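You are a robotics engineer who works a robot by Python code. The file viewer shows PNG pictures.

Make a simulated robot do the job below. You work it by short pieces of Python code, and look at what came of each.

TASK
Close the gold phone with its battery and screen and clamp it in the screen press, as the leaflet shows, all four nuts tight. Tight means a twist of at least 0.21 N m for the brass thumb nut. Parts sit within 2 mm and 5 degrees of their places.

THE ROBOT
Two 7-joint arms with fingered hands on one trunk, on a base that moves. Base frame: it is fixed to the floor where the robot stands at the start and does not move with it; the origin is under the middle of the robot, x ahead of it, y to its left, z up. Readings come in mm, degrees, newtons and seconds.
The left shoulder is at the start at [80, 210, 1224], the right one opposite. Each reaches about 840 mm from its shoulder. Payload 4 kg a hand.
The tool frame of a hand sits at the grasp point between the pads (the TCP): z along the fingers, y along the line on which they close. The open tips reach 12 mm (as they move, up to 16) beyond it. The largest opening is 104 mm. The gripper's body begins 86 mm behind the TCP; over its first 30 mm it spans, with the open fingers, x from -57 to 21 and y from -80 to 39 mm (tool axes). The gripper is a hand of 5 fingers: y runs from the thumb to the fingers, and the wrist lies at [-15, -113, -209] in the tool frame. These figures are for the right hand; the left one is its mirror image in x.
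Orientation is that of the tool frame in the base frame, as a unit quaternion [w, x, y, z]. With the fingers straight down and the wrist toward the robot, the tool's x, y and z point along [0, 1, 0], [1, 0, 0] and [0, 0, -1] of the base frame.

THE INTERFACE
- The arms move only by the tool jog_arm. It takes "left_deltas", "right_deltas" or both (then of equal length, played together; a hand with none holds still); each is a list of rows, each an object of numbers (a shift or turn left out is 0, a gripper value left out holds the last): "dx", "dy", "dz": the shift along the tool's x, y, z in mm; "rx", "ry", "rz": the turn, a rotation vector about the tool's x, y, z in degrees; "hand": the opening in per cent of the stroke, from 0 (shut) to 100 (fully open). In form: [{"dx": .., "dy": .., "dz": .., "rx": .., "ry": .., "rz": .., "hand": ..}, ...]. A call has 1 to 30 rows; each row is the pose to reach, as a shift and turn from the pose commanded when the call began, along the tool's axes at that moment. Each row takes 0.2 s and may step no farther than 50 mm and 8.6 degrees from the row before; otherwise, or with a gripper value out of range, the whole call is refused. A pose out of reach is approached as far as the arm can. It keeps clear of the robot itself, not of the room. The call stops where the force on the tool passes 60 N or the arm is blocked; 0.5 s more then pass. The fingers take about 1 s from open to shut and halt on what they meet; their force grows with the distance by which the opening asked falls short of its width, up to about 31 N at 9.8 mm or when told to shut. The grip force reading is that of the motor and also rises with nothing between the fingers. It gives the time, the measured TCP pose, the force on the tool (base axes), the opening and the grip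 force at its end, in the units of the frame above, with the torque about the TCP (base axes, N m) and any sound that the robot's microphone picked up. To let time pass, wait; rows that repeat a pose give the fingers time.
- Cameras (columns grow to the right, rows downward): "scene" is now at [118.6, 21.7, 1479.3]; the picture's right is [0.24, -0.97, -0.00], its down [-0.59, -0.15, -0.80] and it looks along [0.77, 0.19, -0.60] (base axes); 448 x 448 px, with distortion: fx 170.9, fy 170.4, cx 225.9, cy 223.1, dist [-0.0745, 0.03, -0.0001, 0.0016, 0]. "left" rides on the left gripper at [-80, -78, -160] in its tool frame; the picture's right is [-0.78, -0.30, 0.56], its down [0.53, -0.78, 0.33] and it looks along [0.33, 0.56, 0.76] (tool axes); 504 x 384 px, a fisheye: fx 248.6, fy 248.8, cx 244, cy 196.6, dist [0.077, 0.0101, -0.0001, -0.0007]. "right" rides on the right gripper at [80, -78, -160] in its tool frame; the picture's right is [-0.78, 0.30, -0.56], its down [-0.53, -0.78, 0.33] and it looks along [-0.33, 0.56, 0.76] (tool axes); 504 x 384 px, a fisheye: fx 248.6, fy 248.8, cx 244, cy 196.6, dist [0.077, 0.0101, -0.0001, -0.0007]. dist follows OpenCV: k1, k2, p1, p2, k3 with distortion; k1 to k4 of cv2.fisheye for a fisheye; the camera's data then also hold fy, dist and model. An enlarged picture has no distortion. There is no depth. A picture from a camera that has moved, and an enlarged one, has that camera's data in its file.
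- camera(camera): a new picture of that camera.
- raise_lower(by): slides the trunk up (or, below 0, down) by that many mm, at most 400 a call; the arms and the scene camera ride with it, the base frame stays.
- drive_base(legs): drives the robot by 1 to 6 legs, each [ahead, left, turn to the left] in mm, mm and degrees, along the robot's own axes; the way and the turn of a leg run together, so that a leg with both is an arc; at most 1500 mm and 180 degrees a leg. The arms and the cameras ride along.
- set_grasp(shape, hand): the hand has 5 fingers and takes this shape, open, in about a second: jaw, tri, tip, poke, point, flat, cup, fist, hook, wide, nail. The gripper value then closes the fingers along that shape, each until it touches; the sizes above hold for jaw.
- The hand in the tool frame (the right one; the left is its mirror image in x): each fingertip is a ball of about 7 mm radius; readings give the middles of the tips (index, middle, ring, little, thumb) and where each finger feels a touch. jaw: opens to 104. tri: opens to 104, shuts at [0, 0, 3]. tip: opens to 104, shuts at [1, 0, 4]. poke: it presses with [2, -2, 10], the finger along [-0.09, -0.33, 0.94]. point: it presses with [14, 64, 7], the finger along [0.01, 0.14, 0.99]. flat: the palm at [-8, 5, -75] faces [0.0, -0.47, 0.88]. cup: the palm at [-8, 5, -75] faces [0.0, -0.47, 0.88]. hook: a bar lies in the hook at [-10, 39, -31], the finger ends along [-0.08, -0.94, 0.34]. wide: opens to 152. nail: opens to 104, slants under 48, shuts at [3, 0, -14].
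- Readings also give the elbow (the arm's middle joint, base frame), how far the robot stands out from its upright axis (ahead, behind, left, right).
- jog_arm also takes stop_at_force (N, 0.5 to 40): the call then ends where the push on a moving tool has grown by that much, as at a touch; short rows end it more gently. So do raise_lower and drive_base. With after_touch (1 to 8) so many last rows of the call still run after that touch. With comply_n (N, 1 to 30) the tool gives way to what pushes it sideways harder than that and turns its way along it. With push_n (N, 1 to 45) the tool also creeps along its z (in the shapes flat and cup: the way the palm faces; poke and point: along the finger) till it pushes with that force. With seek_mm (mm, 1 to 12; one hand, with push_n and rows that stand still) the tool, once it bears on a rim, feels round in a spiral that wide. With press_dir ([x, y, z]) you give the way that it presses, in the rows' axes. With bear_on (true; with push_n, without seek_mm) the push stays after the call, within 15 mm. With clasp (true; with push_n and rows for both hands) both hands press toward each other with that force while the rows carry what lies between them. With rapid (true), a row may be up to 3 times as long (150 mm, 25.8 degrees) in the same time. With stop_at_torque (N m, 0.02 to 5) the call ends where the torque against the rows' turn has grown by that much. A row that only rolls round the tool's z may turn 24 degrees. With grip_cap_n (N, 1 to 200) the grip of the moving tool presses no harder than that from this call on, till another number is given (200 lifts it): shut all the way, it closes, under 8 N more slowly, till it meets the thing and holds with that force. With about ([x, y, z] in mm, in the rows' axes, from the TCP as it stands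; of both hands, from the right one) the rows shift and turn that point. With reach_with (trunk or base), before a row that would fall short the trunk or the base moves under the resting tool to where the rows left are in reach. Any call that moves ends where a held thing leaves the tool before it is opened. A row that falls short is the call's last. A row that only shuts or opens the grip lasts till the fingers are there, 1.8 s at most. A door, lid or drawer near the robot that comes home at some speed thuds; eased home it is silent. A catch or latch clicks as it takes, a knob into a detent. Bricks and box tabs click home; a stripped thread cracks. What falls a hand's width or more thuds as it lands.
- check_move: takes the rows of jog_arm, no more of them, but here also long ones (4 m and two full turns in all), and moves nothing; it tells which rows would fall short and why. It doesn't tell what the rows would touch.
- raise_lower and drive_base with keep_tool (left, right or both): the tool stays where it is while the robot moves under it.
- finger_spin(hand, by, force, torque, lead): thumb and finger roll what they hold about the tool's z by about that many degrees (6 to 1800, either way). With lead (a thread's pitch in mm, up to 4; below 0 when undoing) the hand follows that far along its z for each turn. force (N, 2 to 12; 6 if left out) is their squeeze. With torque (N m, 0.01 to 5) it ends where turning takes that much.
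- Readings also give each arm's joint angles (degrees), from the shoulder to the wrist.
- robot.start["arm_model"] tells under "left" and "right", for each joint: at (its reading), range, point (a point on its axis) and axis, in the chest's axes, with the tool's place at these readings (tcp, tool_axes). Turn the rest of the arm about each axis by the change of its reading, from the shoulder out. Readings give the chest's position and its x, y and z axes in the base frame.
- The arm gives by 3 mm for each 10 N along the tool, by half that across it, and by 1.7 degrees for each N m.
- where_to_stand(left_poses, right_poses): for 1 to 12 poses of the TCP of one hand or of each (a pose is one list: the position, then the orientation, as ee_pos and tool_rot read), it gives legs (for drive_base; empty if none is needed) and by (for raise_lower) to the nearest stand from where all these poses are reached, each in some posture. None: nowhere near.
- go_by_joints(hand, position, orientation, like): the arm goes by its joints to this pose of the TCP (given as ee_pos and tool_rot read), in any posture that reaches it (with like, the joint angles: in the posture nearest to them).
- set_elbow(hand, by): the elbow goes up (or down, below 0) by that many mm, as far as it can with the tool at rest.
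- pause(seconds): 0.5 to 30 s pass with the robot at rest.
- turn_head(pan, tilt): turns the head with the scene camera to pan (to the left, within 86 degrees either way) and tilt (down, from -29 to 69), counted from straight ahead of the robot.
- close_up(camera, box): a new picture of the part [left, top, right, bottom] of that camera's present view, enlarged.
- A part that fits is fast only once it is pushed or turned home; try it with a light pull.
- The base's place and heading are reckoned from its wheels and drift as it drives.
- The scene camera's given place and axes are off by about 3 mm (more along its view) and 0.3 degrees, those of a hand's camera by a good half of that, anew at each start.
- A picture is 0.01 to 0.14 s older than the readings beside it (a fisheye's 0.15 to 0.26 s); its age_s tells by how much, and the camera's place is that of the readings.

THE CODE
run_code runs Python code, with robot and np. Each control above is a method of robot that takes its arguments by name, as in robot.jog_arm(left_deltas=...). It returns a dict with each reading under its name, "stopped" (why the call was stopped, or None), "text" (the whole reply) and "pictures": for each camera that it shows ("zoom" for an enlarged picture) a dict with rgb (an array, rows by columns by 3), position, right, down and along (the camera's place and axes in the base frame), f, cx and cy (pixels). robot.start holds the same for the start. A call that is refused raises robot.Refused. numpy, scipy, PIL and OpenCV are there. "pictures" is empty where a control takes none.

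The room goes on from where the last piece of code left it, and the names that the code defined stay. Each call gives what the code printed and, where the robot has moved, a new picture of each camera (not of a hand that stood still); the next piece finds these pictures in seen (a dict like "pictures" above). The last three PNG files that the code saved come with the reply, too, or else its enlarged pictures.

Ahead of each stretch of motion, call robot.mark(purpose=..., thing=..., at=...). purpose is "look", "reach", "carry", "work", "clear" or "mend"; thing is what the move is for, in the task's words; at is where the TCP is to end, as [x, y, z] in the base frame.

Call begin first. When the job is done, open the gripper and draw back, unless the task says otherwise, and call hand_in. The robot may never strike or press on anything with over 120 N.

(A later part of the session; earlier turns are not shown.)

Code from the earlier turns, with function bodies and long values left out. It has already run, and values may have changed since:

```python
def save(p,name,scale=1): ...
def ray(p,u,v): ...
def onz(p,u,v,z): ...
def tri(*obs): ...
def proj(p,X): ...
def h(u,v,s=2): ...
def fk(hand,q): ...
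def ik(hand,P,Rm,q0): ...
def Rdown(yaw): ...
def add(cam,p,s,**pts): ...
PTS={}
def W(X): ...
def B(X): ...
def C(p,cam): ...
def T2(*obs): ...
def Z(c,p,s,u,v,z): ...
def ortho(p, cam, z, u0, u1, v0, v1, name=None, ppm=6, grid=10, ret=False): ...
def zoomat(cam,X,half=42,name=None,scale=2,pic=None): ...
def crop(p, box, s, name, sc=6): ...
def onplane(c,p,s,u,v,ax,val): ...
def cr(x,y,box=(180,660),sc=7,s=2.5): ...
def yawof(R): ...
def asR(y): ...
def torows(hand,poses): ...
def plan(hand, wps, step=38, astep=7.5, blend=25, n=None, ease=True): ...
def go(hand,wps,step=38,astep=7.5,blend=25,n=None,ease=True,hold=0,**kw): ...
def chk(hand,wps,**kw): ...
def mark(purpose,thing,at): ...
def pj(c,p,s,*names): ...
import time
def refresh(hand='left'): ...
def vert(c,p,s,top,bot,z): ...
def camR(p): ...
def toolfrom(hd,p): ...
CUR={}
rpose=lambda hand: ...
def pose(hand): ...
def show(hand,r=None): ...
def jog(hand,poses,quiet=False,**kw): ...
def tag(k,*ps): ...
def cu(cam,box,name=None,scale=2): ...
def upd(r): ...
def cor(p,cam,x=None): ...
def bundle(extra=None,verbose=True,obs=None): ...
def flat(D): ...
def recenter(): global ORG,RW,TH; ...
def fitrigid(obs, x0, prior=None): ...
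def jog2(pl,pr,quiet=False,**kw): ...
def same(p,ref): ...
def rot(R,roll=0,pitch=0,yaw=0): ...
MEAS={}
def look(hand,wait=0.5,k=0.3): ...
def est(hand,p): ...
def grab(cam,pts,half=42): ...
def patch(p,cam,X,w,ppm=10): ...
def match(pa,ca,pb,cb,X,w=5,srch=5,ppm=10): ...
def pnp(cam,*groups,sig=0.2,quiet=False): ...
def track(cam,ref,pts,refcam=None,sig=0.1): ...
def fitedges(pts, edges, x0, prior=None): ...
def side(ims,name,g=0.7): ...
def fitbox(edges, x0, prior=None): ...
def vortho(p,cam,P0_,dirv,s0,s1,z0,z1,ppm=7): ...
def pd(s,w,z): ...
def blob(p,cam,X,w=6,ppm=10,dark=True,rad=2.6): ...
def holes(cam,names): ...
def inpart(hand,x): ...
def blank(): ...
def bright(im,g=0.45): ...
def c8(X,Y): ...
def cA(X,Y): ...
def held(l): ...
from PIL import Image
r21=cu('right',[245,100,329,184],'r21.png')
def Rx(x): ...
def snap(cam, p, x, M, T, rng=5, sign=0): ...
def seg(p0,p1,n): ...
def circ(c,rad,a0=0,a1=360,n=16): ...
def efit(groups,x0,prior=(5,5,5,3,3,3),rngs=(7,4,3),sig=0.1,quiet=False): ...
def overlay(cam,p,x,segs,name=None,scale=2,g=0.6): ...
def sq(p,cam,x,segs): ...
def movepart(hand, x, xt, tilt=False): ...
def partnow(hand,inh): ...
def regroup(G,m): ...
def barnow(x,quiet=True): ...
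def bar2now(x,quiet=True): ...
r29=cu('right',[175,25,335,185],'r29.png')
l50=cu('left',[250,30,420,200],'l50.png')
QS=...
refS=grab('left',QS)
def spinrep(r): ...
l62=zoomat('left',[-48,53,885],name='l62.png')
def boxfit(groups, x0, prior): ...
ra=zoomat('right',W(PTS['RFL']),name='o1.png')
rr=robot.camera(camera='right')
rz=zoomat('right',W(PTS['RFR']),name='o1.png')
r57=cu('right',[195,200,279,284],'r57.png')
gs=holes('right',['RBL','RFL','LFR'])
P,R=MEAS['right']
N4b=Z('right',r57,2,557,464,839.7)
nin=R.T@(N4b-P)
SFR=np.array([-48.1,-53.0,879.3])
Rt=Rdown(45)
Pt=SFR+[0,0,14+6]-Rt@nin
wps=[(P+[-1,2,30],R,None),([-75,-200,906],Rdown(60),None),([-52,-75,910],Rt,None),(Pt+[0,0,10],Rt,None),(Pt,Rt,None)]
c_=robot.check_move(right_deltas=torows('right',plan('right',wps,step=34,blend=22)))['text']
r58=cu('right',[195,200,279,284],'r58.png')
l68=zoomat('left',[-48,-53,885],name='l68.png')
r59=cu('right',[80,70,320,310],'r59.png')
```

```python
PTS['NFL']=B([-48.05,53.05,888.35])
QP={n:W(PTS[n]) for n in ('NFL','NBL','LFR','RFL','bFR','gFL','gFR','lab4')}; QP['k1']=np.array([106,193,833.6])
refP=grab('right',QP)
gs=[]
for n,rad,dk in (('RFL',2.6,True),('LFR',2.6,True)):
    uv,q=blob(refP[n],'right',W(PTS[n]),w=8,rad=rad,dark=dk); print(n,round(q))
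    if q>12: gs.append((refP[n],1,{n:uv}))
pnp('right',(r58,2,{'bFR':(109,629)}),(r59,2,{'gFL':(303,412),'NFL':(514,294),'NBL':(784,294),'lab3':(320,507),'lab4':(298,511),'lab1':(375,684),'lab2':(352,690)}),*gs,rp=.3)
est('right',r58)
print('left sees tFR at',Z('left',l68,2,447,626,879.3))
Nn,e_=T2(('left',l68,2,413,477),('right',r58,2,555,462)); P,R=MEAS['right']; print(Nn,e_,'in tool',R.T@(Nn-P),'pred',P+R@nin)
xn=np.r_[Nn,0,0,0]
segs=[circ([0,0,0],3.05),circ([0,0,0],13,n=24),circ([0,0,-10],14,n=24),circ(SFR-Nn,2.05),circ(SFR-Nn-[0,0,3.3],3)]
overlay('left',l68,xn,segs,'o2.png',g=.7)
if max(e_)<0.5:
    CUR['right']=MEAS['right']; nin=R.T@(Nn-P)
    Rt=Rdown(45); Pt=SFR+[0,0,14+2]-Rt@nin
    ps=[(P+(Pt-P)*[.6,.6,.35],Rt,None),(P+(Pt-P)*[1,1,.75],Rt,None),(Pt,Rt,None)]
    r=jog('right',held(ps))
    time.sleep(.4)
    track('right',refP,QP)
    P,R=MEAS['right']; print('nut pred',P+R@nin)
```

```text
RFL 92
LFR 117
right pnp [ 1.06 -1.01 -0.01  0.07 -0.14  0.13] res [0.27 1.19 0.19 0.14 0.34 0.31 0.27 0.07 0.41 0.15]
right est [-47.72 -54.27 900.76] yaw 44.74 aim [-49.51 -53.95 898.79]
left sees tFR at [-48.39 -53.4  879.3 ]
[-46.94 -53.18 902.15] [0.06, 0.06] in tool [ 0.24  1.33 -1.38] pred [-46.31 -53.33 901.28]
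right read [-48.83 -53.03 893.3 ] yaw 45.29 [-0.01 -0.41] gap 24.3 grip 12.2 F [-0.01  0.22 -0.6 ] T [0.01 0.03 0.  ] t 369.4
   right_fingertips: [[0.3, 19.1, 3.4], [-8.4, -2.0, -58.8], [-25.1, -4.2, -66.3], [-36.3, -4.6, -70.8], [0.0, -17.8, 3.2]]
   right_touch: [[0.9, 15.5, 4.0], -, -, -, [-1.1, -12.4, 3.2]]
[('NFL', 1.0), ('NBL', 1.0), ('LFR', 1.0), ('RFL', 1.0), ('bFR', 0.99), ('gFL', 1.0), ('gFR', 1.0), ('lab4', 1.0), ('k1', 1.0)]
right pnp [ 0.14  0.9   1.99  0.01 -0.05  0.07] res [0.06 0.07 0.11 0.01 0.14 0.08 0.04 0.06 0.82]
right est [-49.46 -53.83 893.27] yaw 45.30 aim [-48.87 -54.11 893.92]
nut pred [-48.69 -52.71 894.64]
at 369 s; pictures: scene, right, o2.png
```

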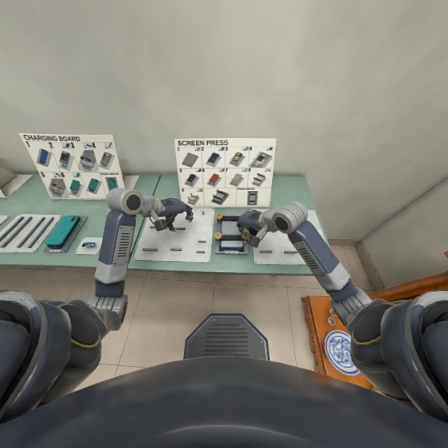

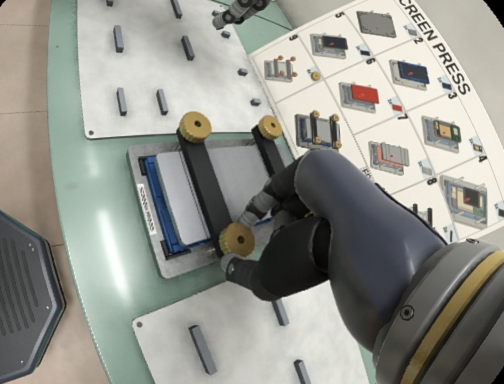

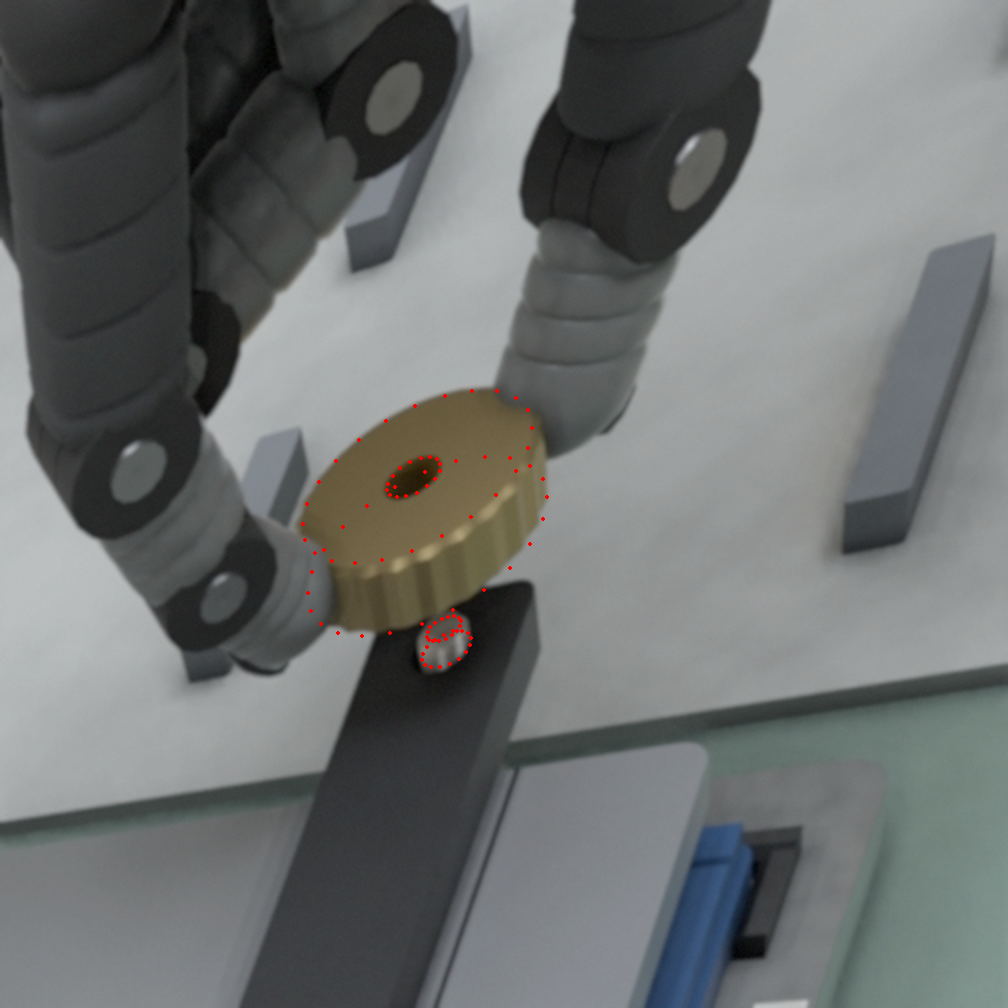

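```python
CUR['right']=MEAS['right']; P,R=MEAS['right']
r=jog('right',[(P+[0.35,-0.1,0],R,None)]*8,push_n=3)
time.sleep(.4)
refP.pop('k1',None)
track('right',refP,QP)
P,R=MEAS['right']; print('nut pred',P+R@nin)
r60=cu('right',[195,200,279,284],'r60.png')
track('left',refS,QS)
l69=zoomat('left',[-48,-53,885],name='l69.png')
```

```text
right read [-47.59 -52.71 890.8 ] yaw 45.29 [ 0.06 -0.32] gap 23.0 grip 11.9 F [0.93 0.35 2.6 ] T [ 0.01 -0.04  0.  ] t 371.4
   right_mean force: [0.24, 0.71, 1.66]
   right_fingertips: [[1.5, 19.1, 4.3], [-8.4, -2.0, -58.8], [-25.1, -4.2, -66.3], [-36.3, -4.6, -70.8], [-1.6, -18.6, 3.2]]
   right_touch: [[1.0, 15.0, 4.1], -, -, -, [-1.5, -13.5, 3.1]]
[('NFL', 1.0), ('NBL', 1.0), ('LFR', 1.0), ('RFL', 1.0), ('bFR', 0.99), ('gFL', 1.0), ('gFR', 1.0), ('lab4', 1.0)]
right pnp [-0.3   0.05 -0.23 -0.01 -0.07  0.12] res [0.1  0.03 0.22 0.02 0.13 0.05 0.02 0.01]
right est [-48.74 -53.86 890.64] yaw 45.23 aim [-47.59 -52.71 890.8 ]
nut pred [-47.97 -52.74 892.02]
[('LFR', 1.0), ('RBL', 0.99), ('lab2', 1.0), ('lab4', 1.0), ('gFL', 1.0), ('LBR', 1.0), ('RFL', 1.0), ('k', 1.0), ('cBL', 1.0)]
left pnp [ 0.09 -0.51 -0.8   0.06 -0.01 -0.03] res [0.02 0.11 0.11 0.07 0.08 0.04 0.06 0.13 0.14]
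left est [-26.09 190.94 924.66] yaw -41.97 aim [-25. 190. 925.]
at 371 s; pictures: scene, r60.png, l69.png
```

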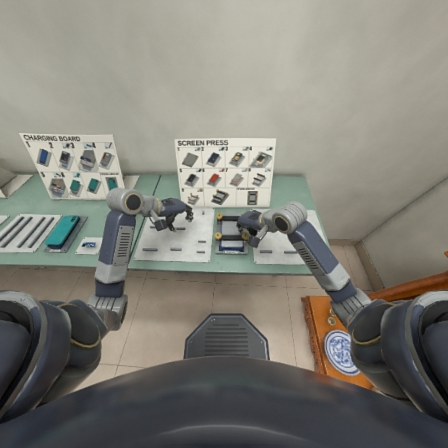

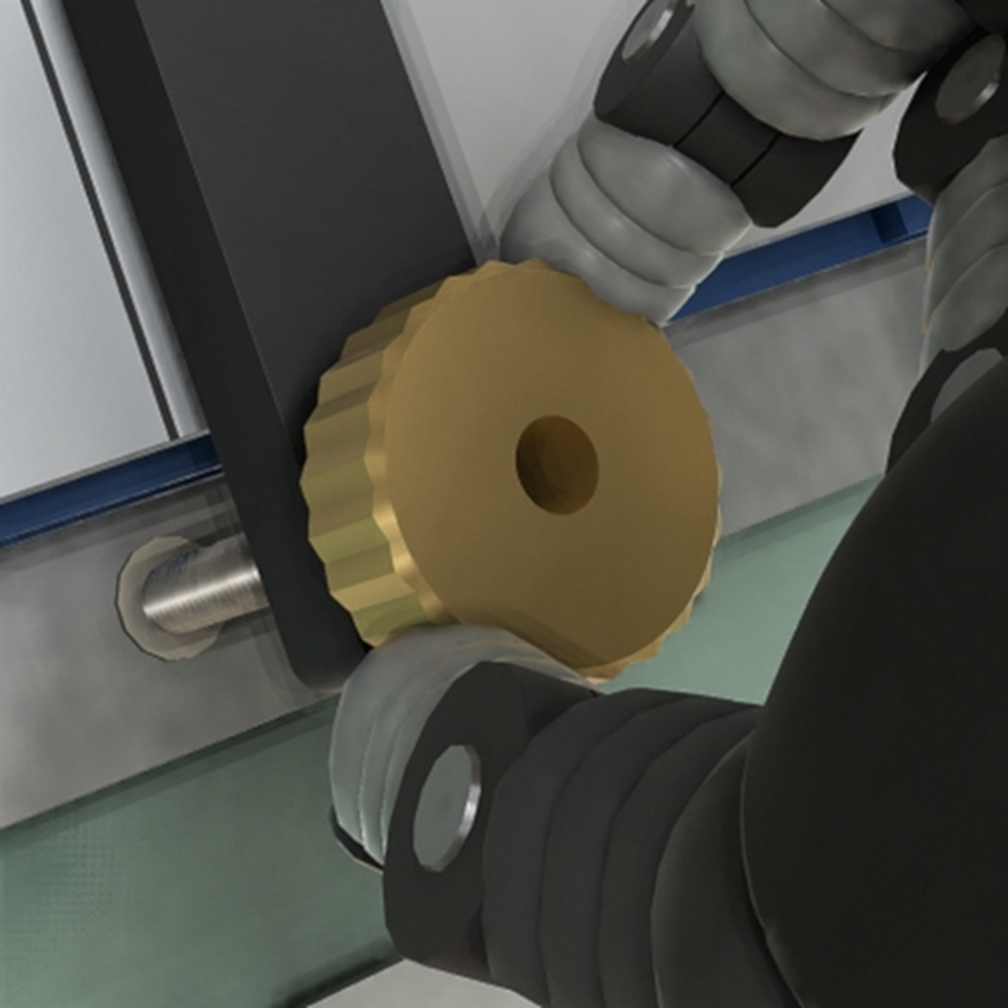

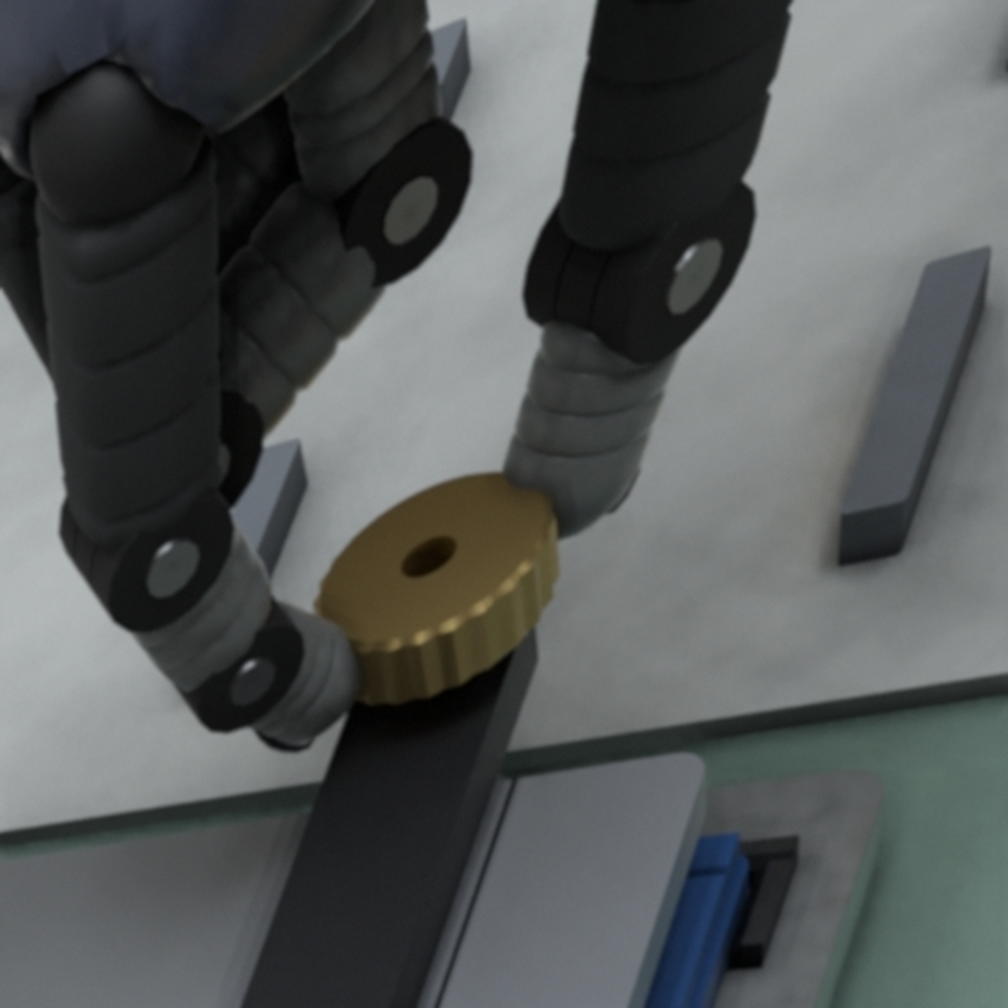

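```python
Nn,e_=T2(('left',l69,2,429,556),('right',r60,2,557,465)); print(Nn,e_)
if np.hypot(*(Nn[:2]-SFR[:2]))<0.7 and Nn[2]<892.7:
    mark('work','fourth brass thumb nut',[-48,-53,887])
    r=upd(robot.finger_spin(hand='right',by=1280,lead=1.0,torque=0.08,force=7)); CUR.pop('right',None); spinrep(r)
    time.sleep(.4)
    track('right',refP,QP)
    r61=cu('right',[195,200,279,284],'r61.png')
    track('left',refS,QS)
    l70=zoomat('left',[-48,-53,885],name='l70.png')
    r62=cu('right',[80,70,320,310],'r62.png')
```

```text
[-48.03 -52.97 892.22] [0.07, 0.07]
['time_s: 415.2', 'right_ee_pos: [790.1, 117.6, 887.9]', 'right_force: [0.0, -0.2, 0.6]', 'right_wrist_torque: [0.0, 0.01, -0.01]', 'right_finger_gap: 31.0', 'right_grasp_force: 0.0', 'right_fingertips: [[0.5, 23.0, 3.2], [-7.4, -2.3, -51.8], [-24.8, -4.9, -58.3], [-37.4, -5.3, -65.9], [-0.6, -23.2, 3.0]]', 'fingers rolled: 975.0', 'strokes: 22', 'stopped: the twist at the wrist rose to the torque asked for']
[('NFL', 1.0), ('NBL', 1.0), ('LFR', 1.0), ('RFL', 1.0), ('bFR', 0.97), ('gFL', 1.0), ('gFR', 1.0), ('lab4', 1.0)]
right pnp [ 0.77 -0.3  -0.03  0.01 -0.05  0.08] res [0.06 0.03 0.27 0.03 0.12 0.03 0.01 0.07]
right est [-48.92 -54.56 887.08] yaw 45.22 aim [-47.41 -54.76 887.9 ]
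[('LFR', 1.0), ('RBL', 0.99), ('lab2', 1.0), ('lab4', 1.0), ('gFL', 1.0), ('LBR', 1.0), ('RFL', 1.0), ('k', 1.0), ('cBL', 1.0)]
left pnp [ 0.1  -0.61 -0.77  0.06 -0.02 -0.02] res [0.02 0.11 0.12 0.06 0.07 0.04 0.07 0.17 0.16]
left est [-25.97 190.79 924.66] yaw -41.98 aim [-25. 190. 925.]
at 415 s; pictures: scene, right, r61.png, l70.png, r62.png
```

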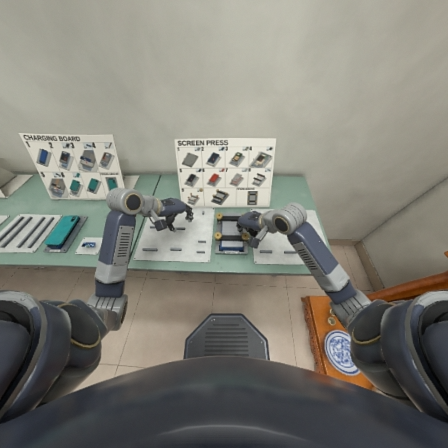

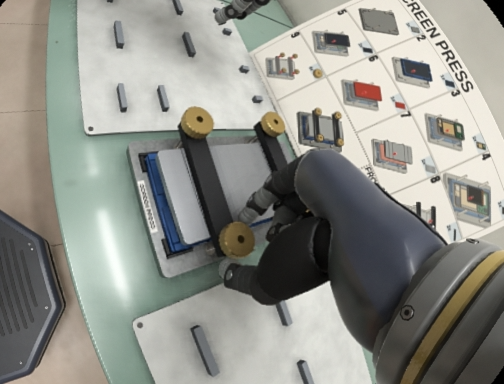

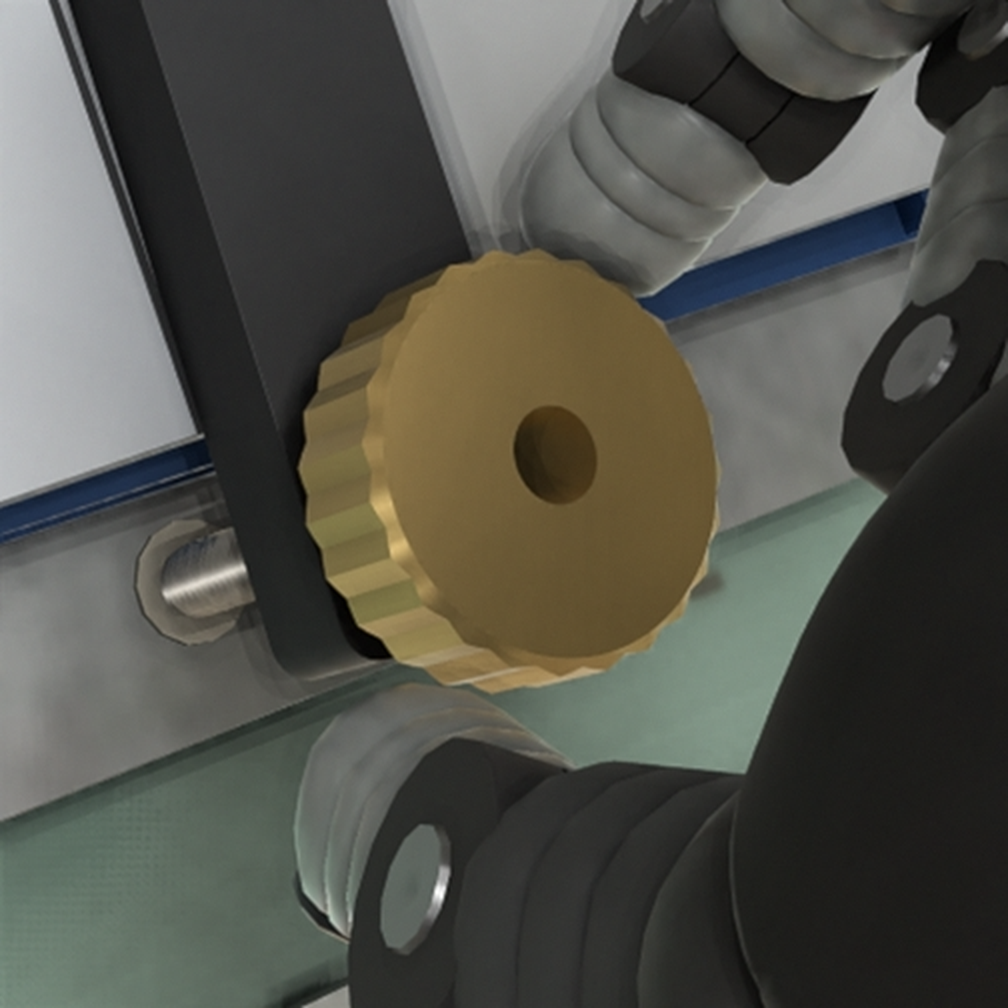

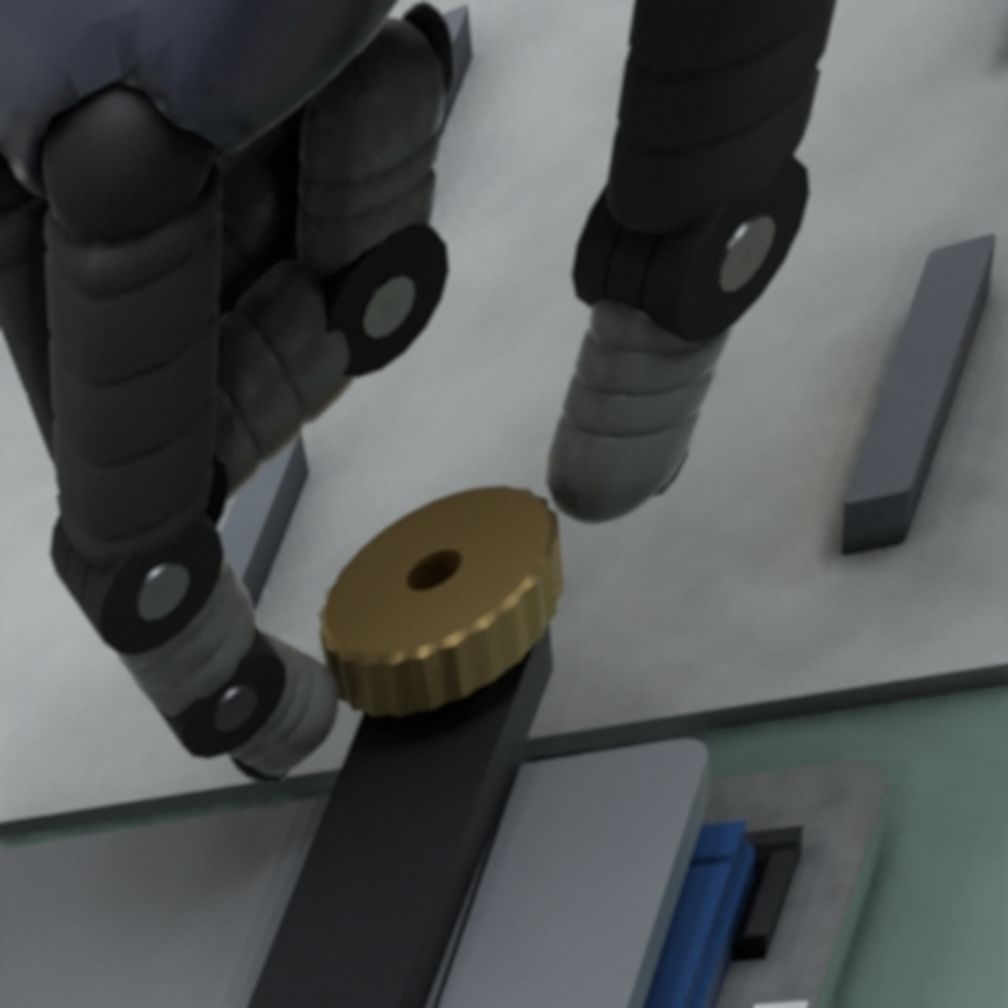

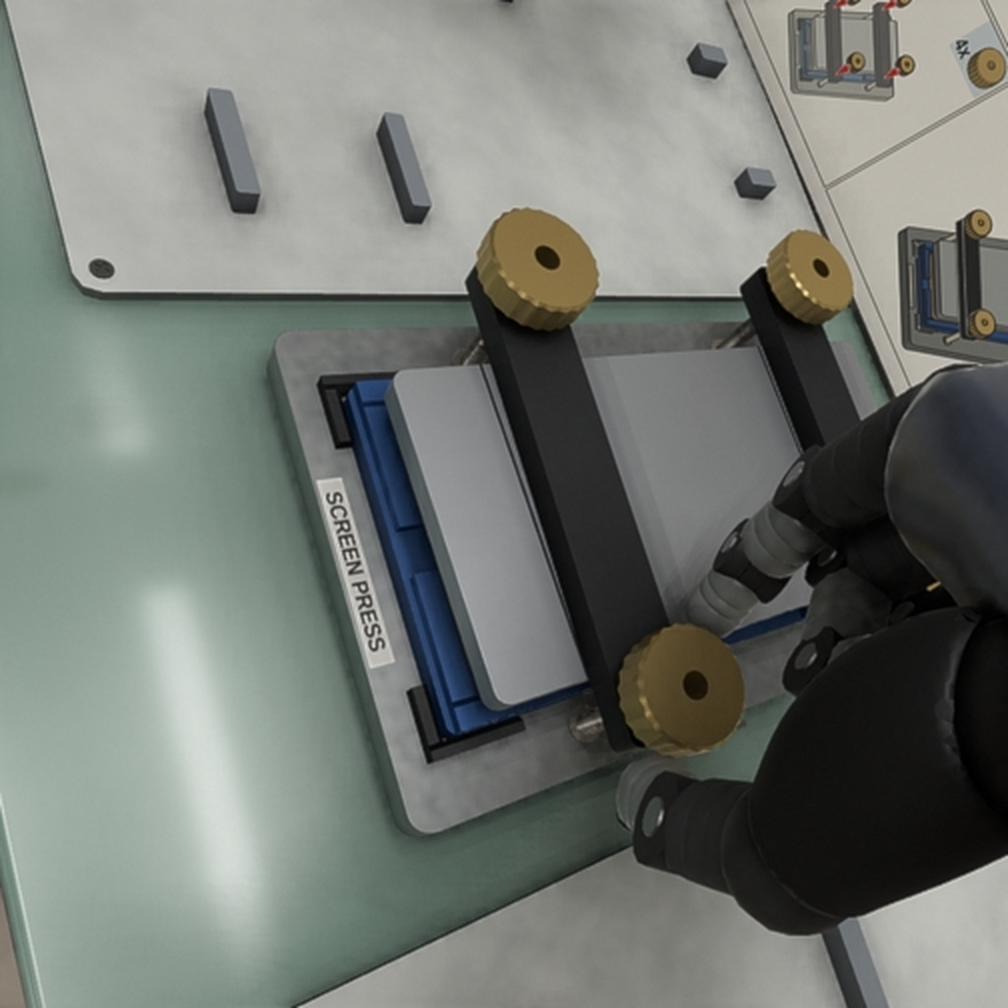

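```python
Nn,e_=T2(('left',l70,2,434,570),('right',r61,2,555,455)); print('nut4',Nn,e_); PTS['NFR']=B(Nn)
l71=cu('left',[300,60,420,180],'l71.png')
GF=[('right',r62,seg([9.9,-30,0],[9.9,30,0],10)),('right',r62,seg([-9.9,-30,0],[-9.9,30,0],10)),('right',r61,seg([-9.9,-58,-10],[-9.9,-45,-10],6)),('right',r61,seg([9.9,-35,0],[9.9,-22,0],6)),
    ('left',l70,seg([9.9,-35,0],[9.9,-5,0],8)),('left',l70,seg([-9.9,-58,-10],[-9.9,-45,-10],5)),('left',l71,seg([-6,63,-10],[-4,63,-10],3)),('left',l71,seg([9.9,-20,0],[9.9,20,0],8))]
xe=efit(GF,[-48.3,0,874.3,0,0,-0.3],prior=(3,1,3,1,1,2),rngs=(8,4,3))
xpl,Gq=boxfit([('right',r62,(1,-1,-76,-62,0)),('right',r62,(1,1,-25,25,0)),('right',r62,(1,1,-76,-64,0)),('right',r62,(0,-1,-30,30,0)),('left',l70,(1,-1,-76,-64,0)),('left',l70,(1,-1,-30,0,0)),('left',l71,(1,1,-76,-64,0)),('left',l71,(1,1,-25,20,0)),('left',l71,(0,-1,-30,30,0))],[-0.7,-0.9,864.3,0,0,0.4,82,41],[3,3,1,.5,.5,1,.05,.2])
print('line left end',T2(('right',r62,2,481,365),('left',l71,2,0,0))[0]*0,Z('right',r62,2,481,365,xpl[2]))
overlay('right',r62,xe,[g[2] for g in GF if g[1] is r62],'o1.png',g=.7)
overlay('left',l71,xpl,[g[2] for g in Gq if g[1] is l71],'o2.png',g=.7)
```

```text
nut4 [-47.99 -53.01 888.54] [0.1, 0.1]
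  grp mean -0.04 sd 0.03 str 24.8
  grp mean -0.01 sd 0.03 str 7.8
  grp mean -0.05 sd 0.04 str 14.2
  grp mean 0.11 sd 0.01 str 24.2
  grp mean 0.10 sd 0.03 str 10.2
  grp mean -0.25 sd 0.37 str 10.0
  grp mean 0.00 sd 0.01 str 6.7
  grp mean -0.03 sd 0.01 str 14.2
fit [-47.57  -0.24 872.45  -0.34  -1.35  -0.91] sd [0.13 0.27 0.23 0.38 0.25 0.21]
box [ -0.47  -1.32 863.72  -0.35  -0.03   0.91  82.    41.01] res [-0.01  0.   -0.01 -0.09 -0.01  0.03  0.02  0.06  0.07]
line left end [-0.  0.  0.] [-60.08  38.37 863.72]
at 415 s; pictures: l71.png, o1.png, o2.png
```

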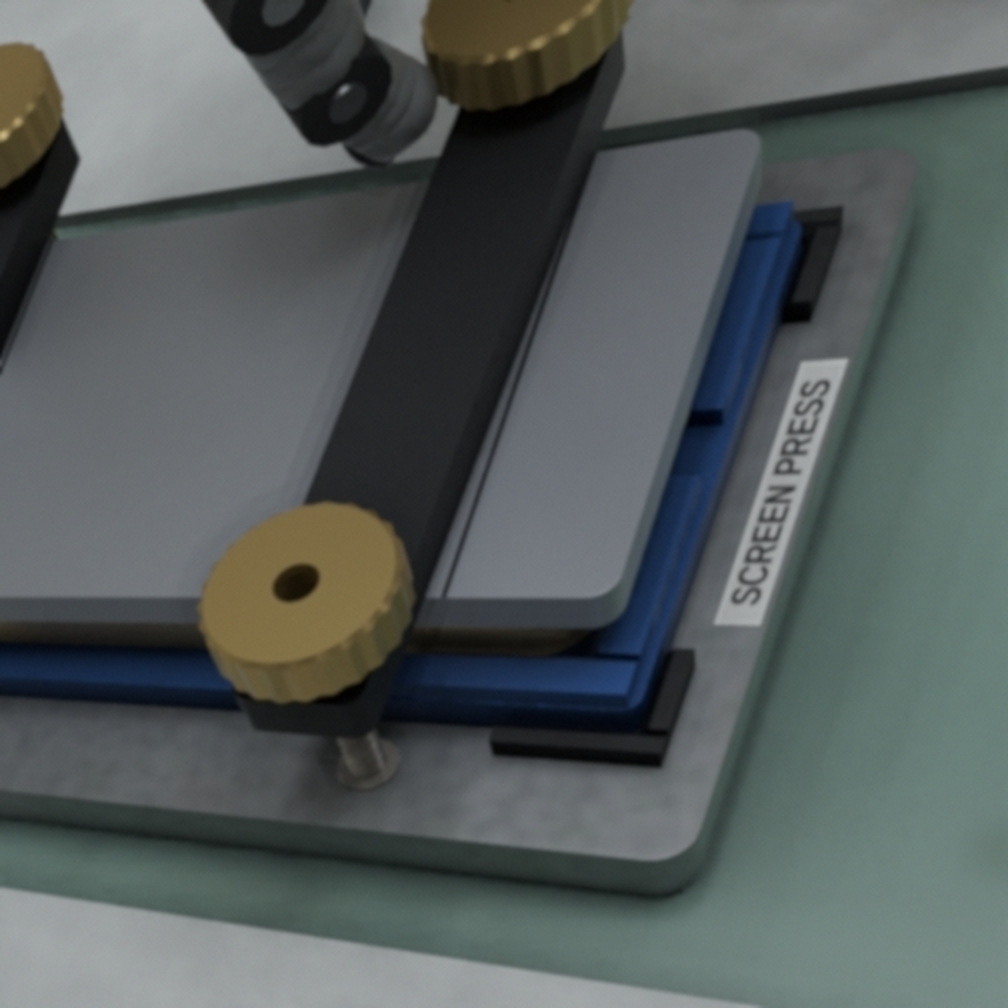

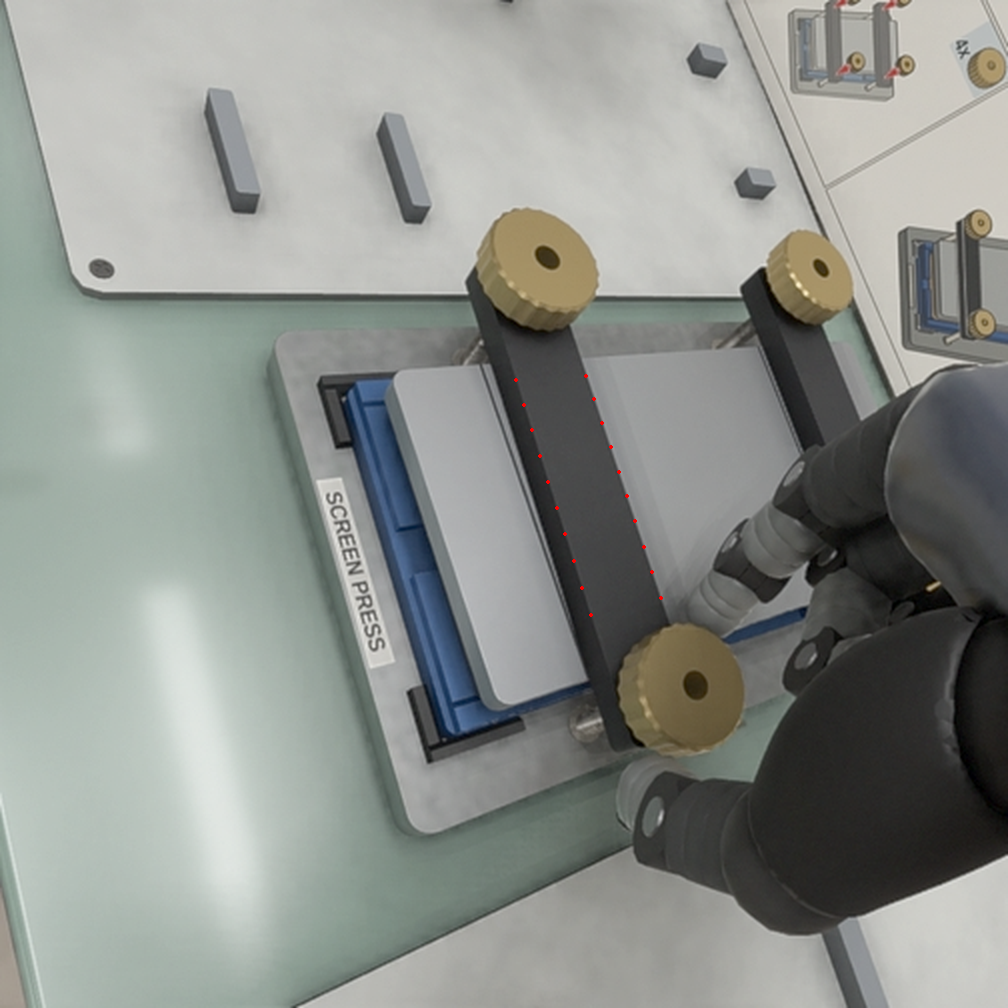

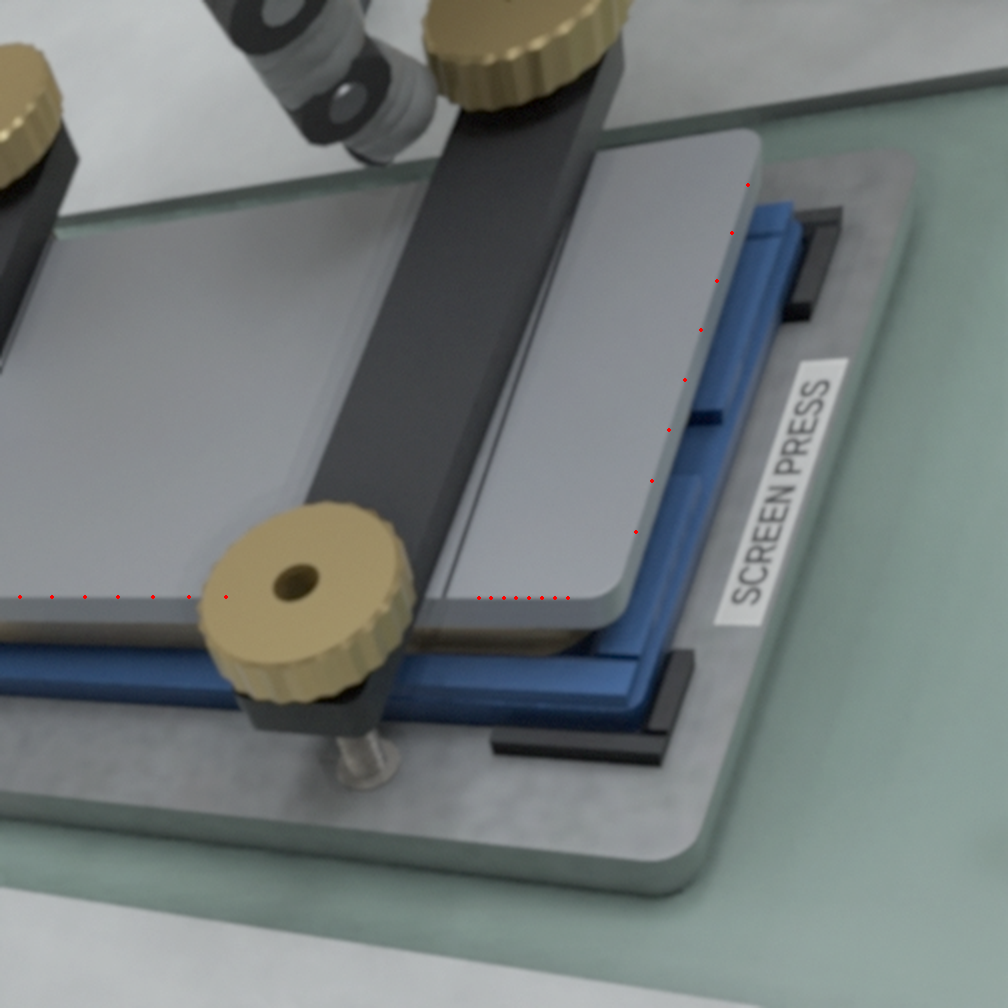

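```python
l72=cu('left',[250,30,420,200])
def cmp(pa,pb,cam,pts,w=7):
    for n,X in pts.items():
        d,q=match(pa,cam,pb,cam,np.array(X,float)); print(n,np.round(d,2),round(q,2))
cmp(l50,l72,'left',{'mould FL':[-84,42,847.3],'mould FR':[-84,-42,847.3],'notch':[-82,-7,847.3],'mould BL step':[28,42,847.3],'guide':[-90,49,837.4],'label':[-94,24,835.2],'plate FL':[-80,38,864.3],'plate FR':[-80,-39,864.3]})
A_=ortho(l50,'left',847.3,-100,-50,-55,55,ppm=9,grid=5); B_=ortho(l71,'left',847.3,-100,-50,-55,55,ppm=9,grid=5)
I=Image.new('RGB',(A_.width,2*A_.height)); I.paste(A_,(0,0)); I.paste(B_,(0,A_.height)); Image.fromarray(np.uint8(255*(np.array(I)/255.)**.7)).save('o1.png')
```

```text
mould FL [ 0.16 -1.07  0.  ] 0.98
mould FR [ 0.62 -0.82  0.  ] 0.92
notch [ 0.48 -1.07  0.  ] 0.99
mould BL step [ 0.1  -1.37  0.  ] 0.99
guide [ 0.1  -0.23  0.  ] 1.0
label [ 0.11 -0.22  0.  ] 1.0
plate FL [-0.09 -3.12  0.  ] 0.99
plate FR [ 1.16 -1.42  0.  ] 0.88
at 415 s; pictures: o1.png
```

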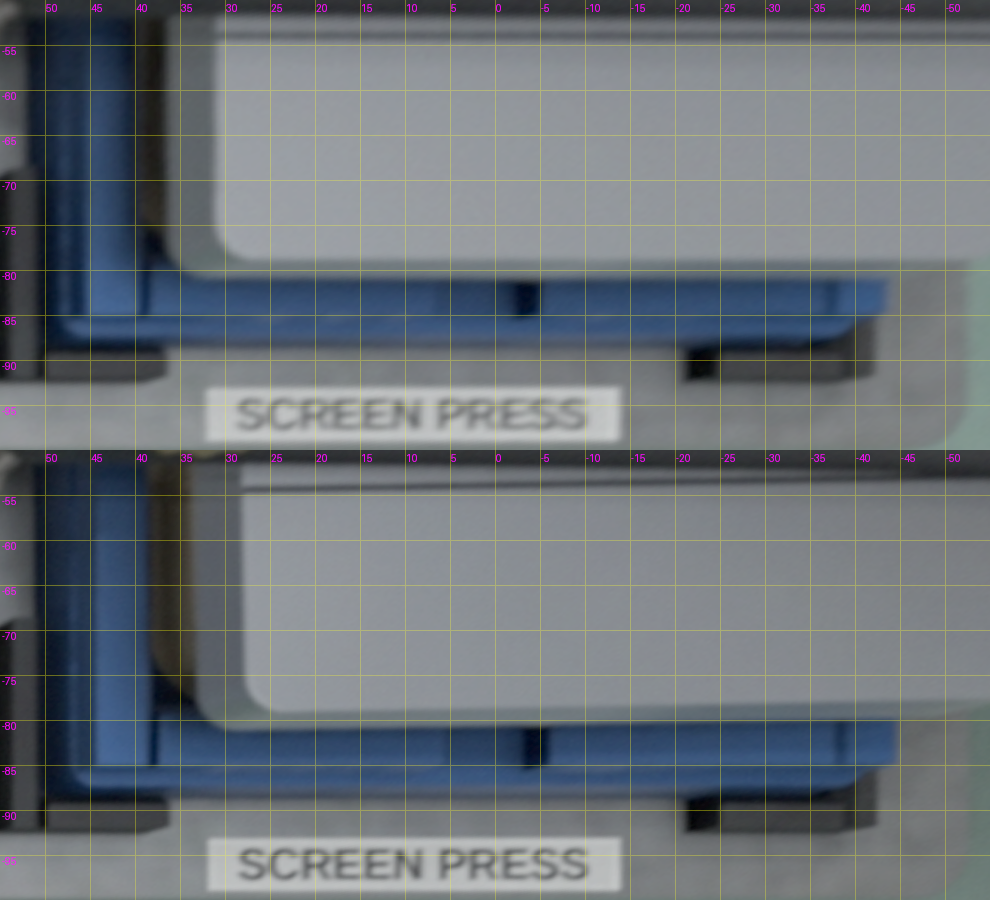

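```python
l73=zoomat('left',[-72,40,853],name=None); l74=zoomat('left',[0,40,853],name=None)
def up2(p,g=0.55): return Image.fromarray(np.uint8(255*(p['rgb']/255.)**g)).resize((1008,1008),Image.LANCZOS)
up2(l73).save('o1.png'); up2(l74).save('o2.png'); up2(l62).save('o3.png')
```

```text
at 415 s; pictures: o1.png, o2.png, o3.png
```

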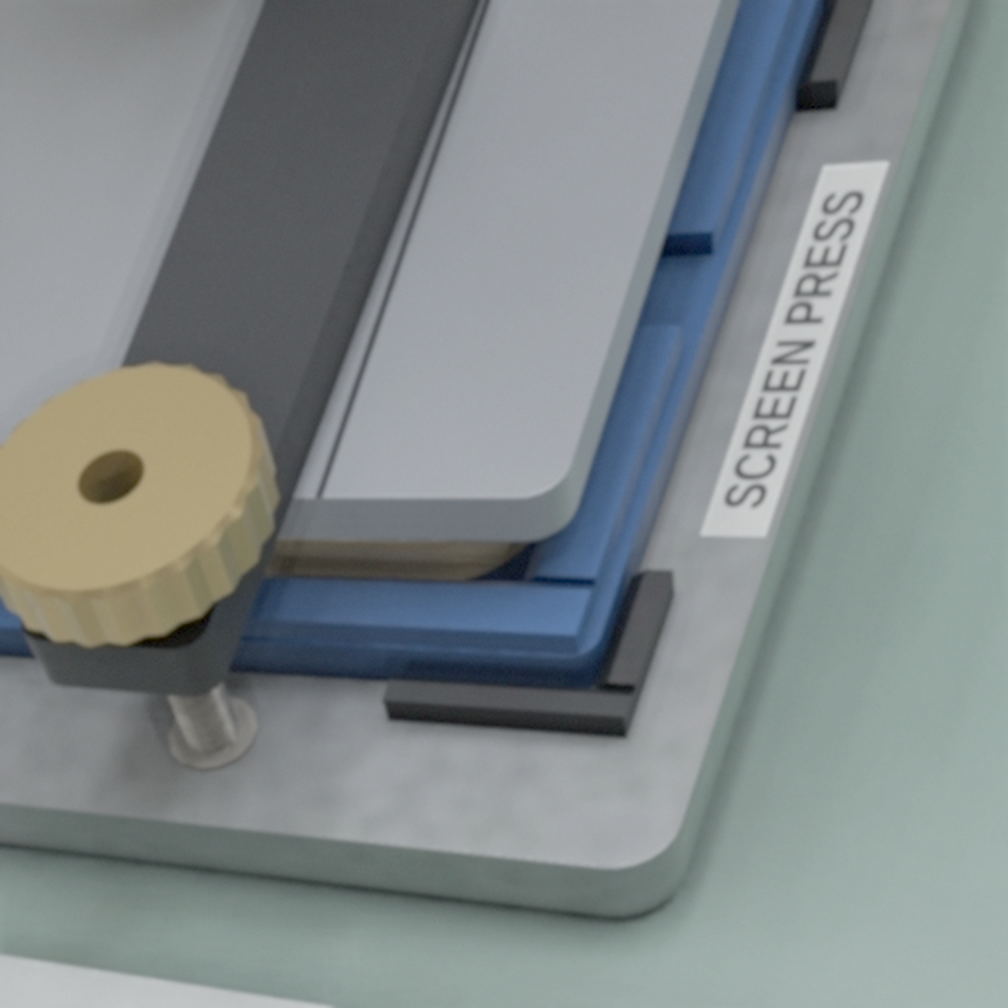

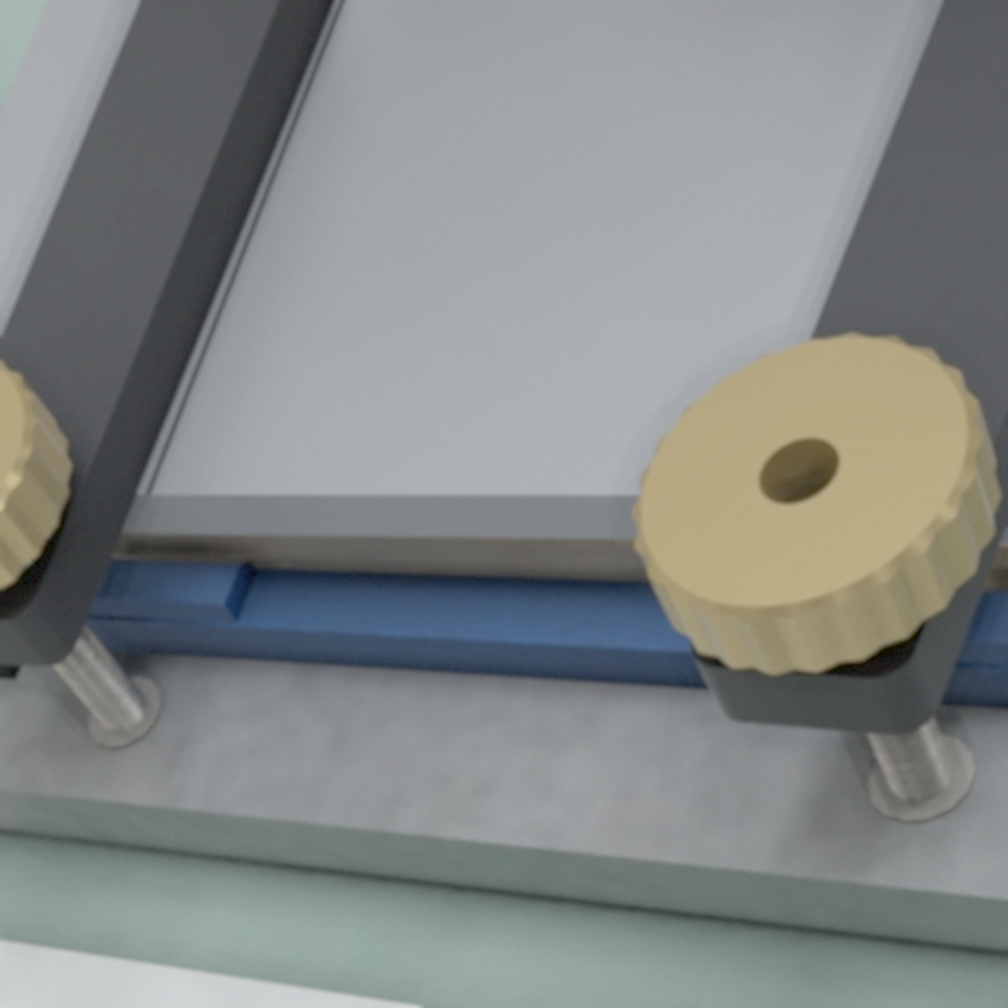

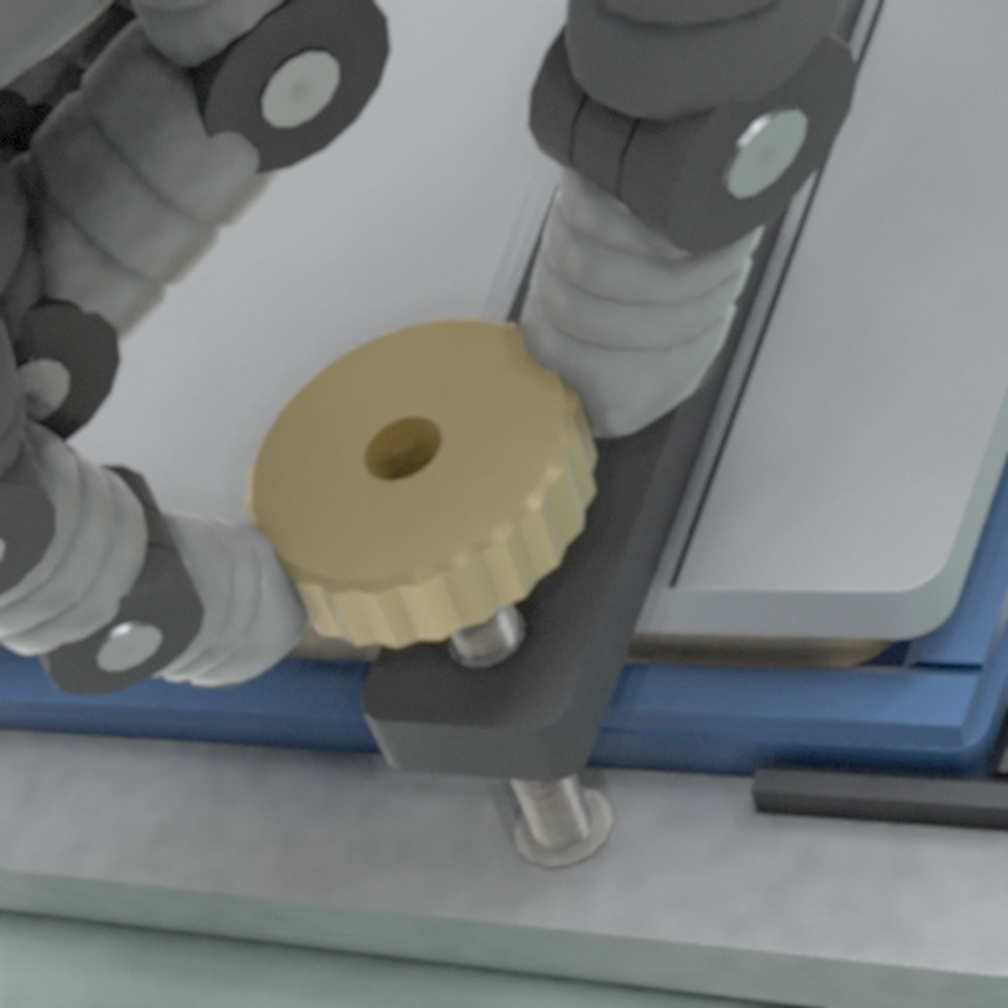

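```python
def prof(p,cam,u,z,v0,v1,du=5,ppm=6):
    im,us,vs=ortho(p,cam,z,u-du,u+du,v0,v1,ppm=ppm,ret=True); return vs,im.astype(float).mean(0)
import matplotlib; matplotlib.use('Agg')
import matplotlib.pyplot as plt
```

```text
Traceback (most recent call last):
  File "code179", line 3, in <module>
    import matplotlib; matplotlib.use('Agg')
    ^^^^^^^^^^^^^^^^^
ModuleNotFoundError: No module named 'matplotlib'
at 415 s; pictures: none, as the robot has not moved
```

```python
def strip(p,cam,z,u0,u1,v0,v1,g=.5):
    I=ortho(p,cam,z,u0,u1,v0,v1,ppm=12,grid=2); return Image.fromarray(np.uint8(255*(np.array(I)/255.)**g))
side([strip(l50,'left',851.3,-84,-10,26,46),strip(l62,'left',851.3,-84,-10,26,46),strip(l73,'left',851.3,-84,-10,26,46),strip(l74,'left',851.3,-84,-10,26,46)],'o1.png',1)
side([strip(r29,'right',851.3,-84,-10,-46,-22),strip(r21,'right',851.3,-30,44,-46,-22),strip(ra,'right',851.3,-84,-10,-50,-10)],'o2.png',1)
print(W(cor(l73,'left')['position']),W(cor(r29,'right')['position']),W(cor(ra,'right')['position']))
```

```text
[-136.06  183.58 1083.9 ] [ -70.37 -289.83 1094.06] [-186.54 -428.63  998.13]
at 415 s; pictures: o1.png, o2.png
```

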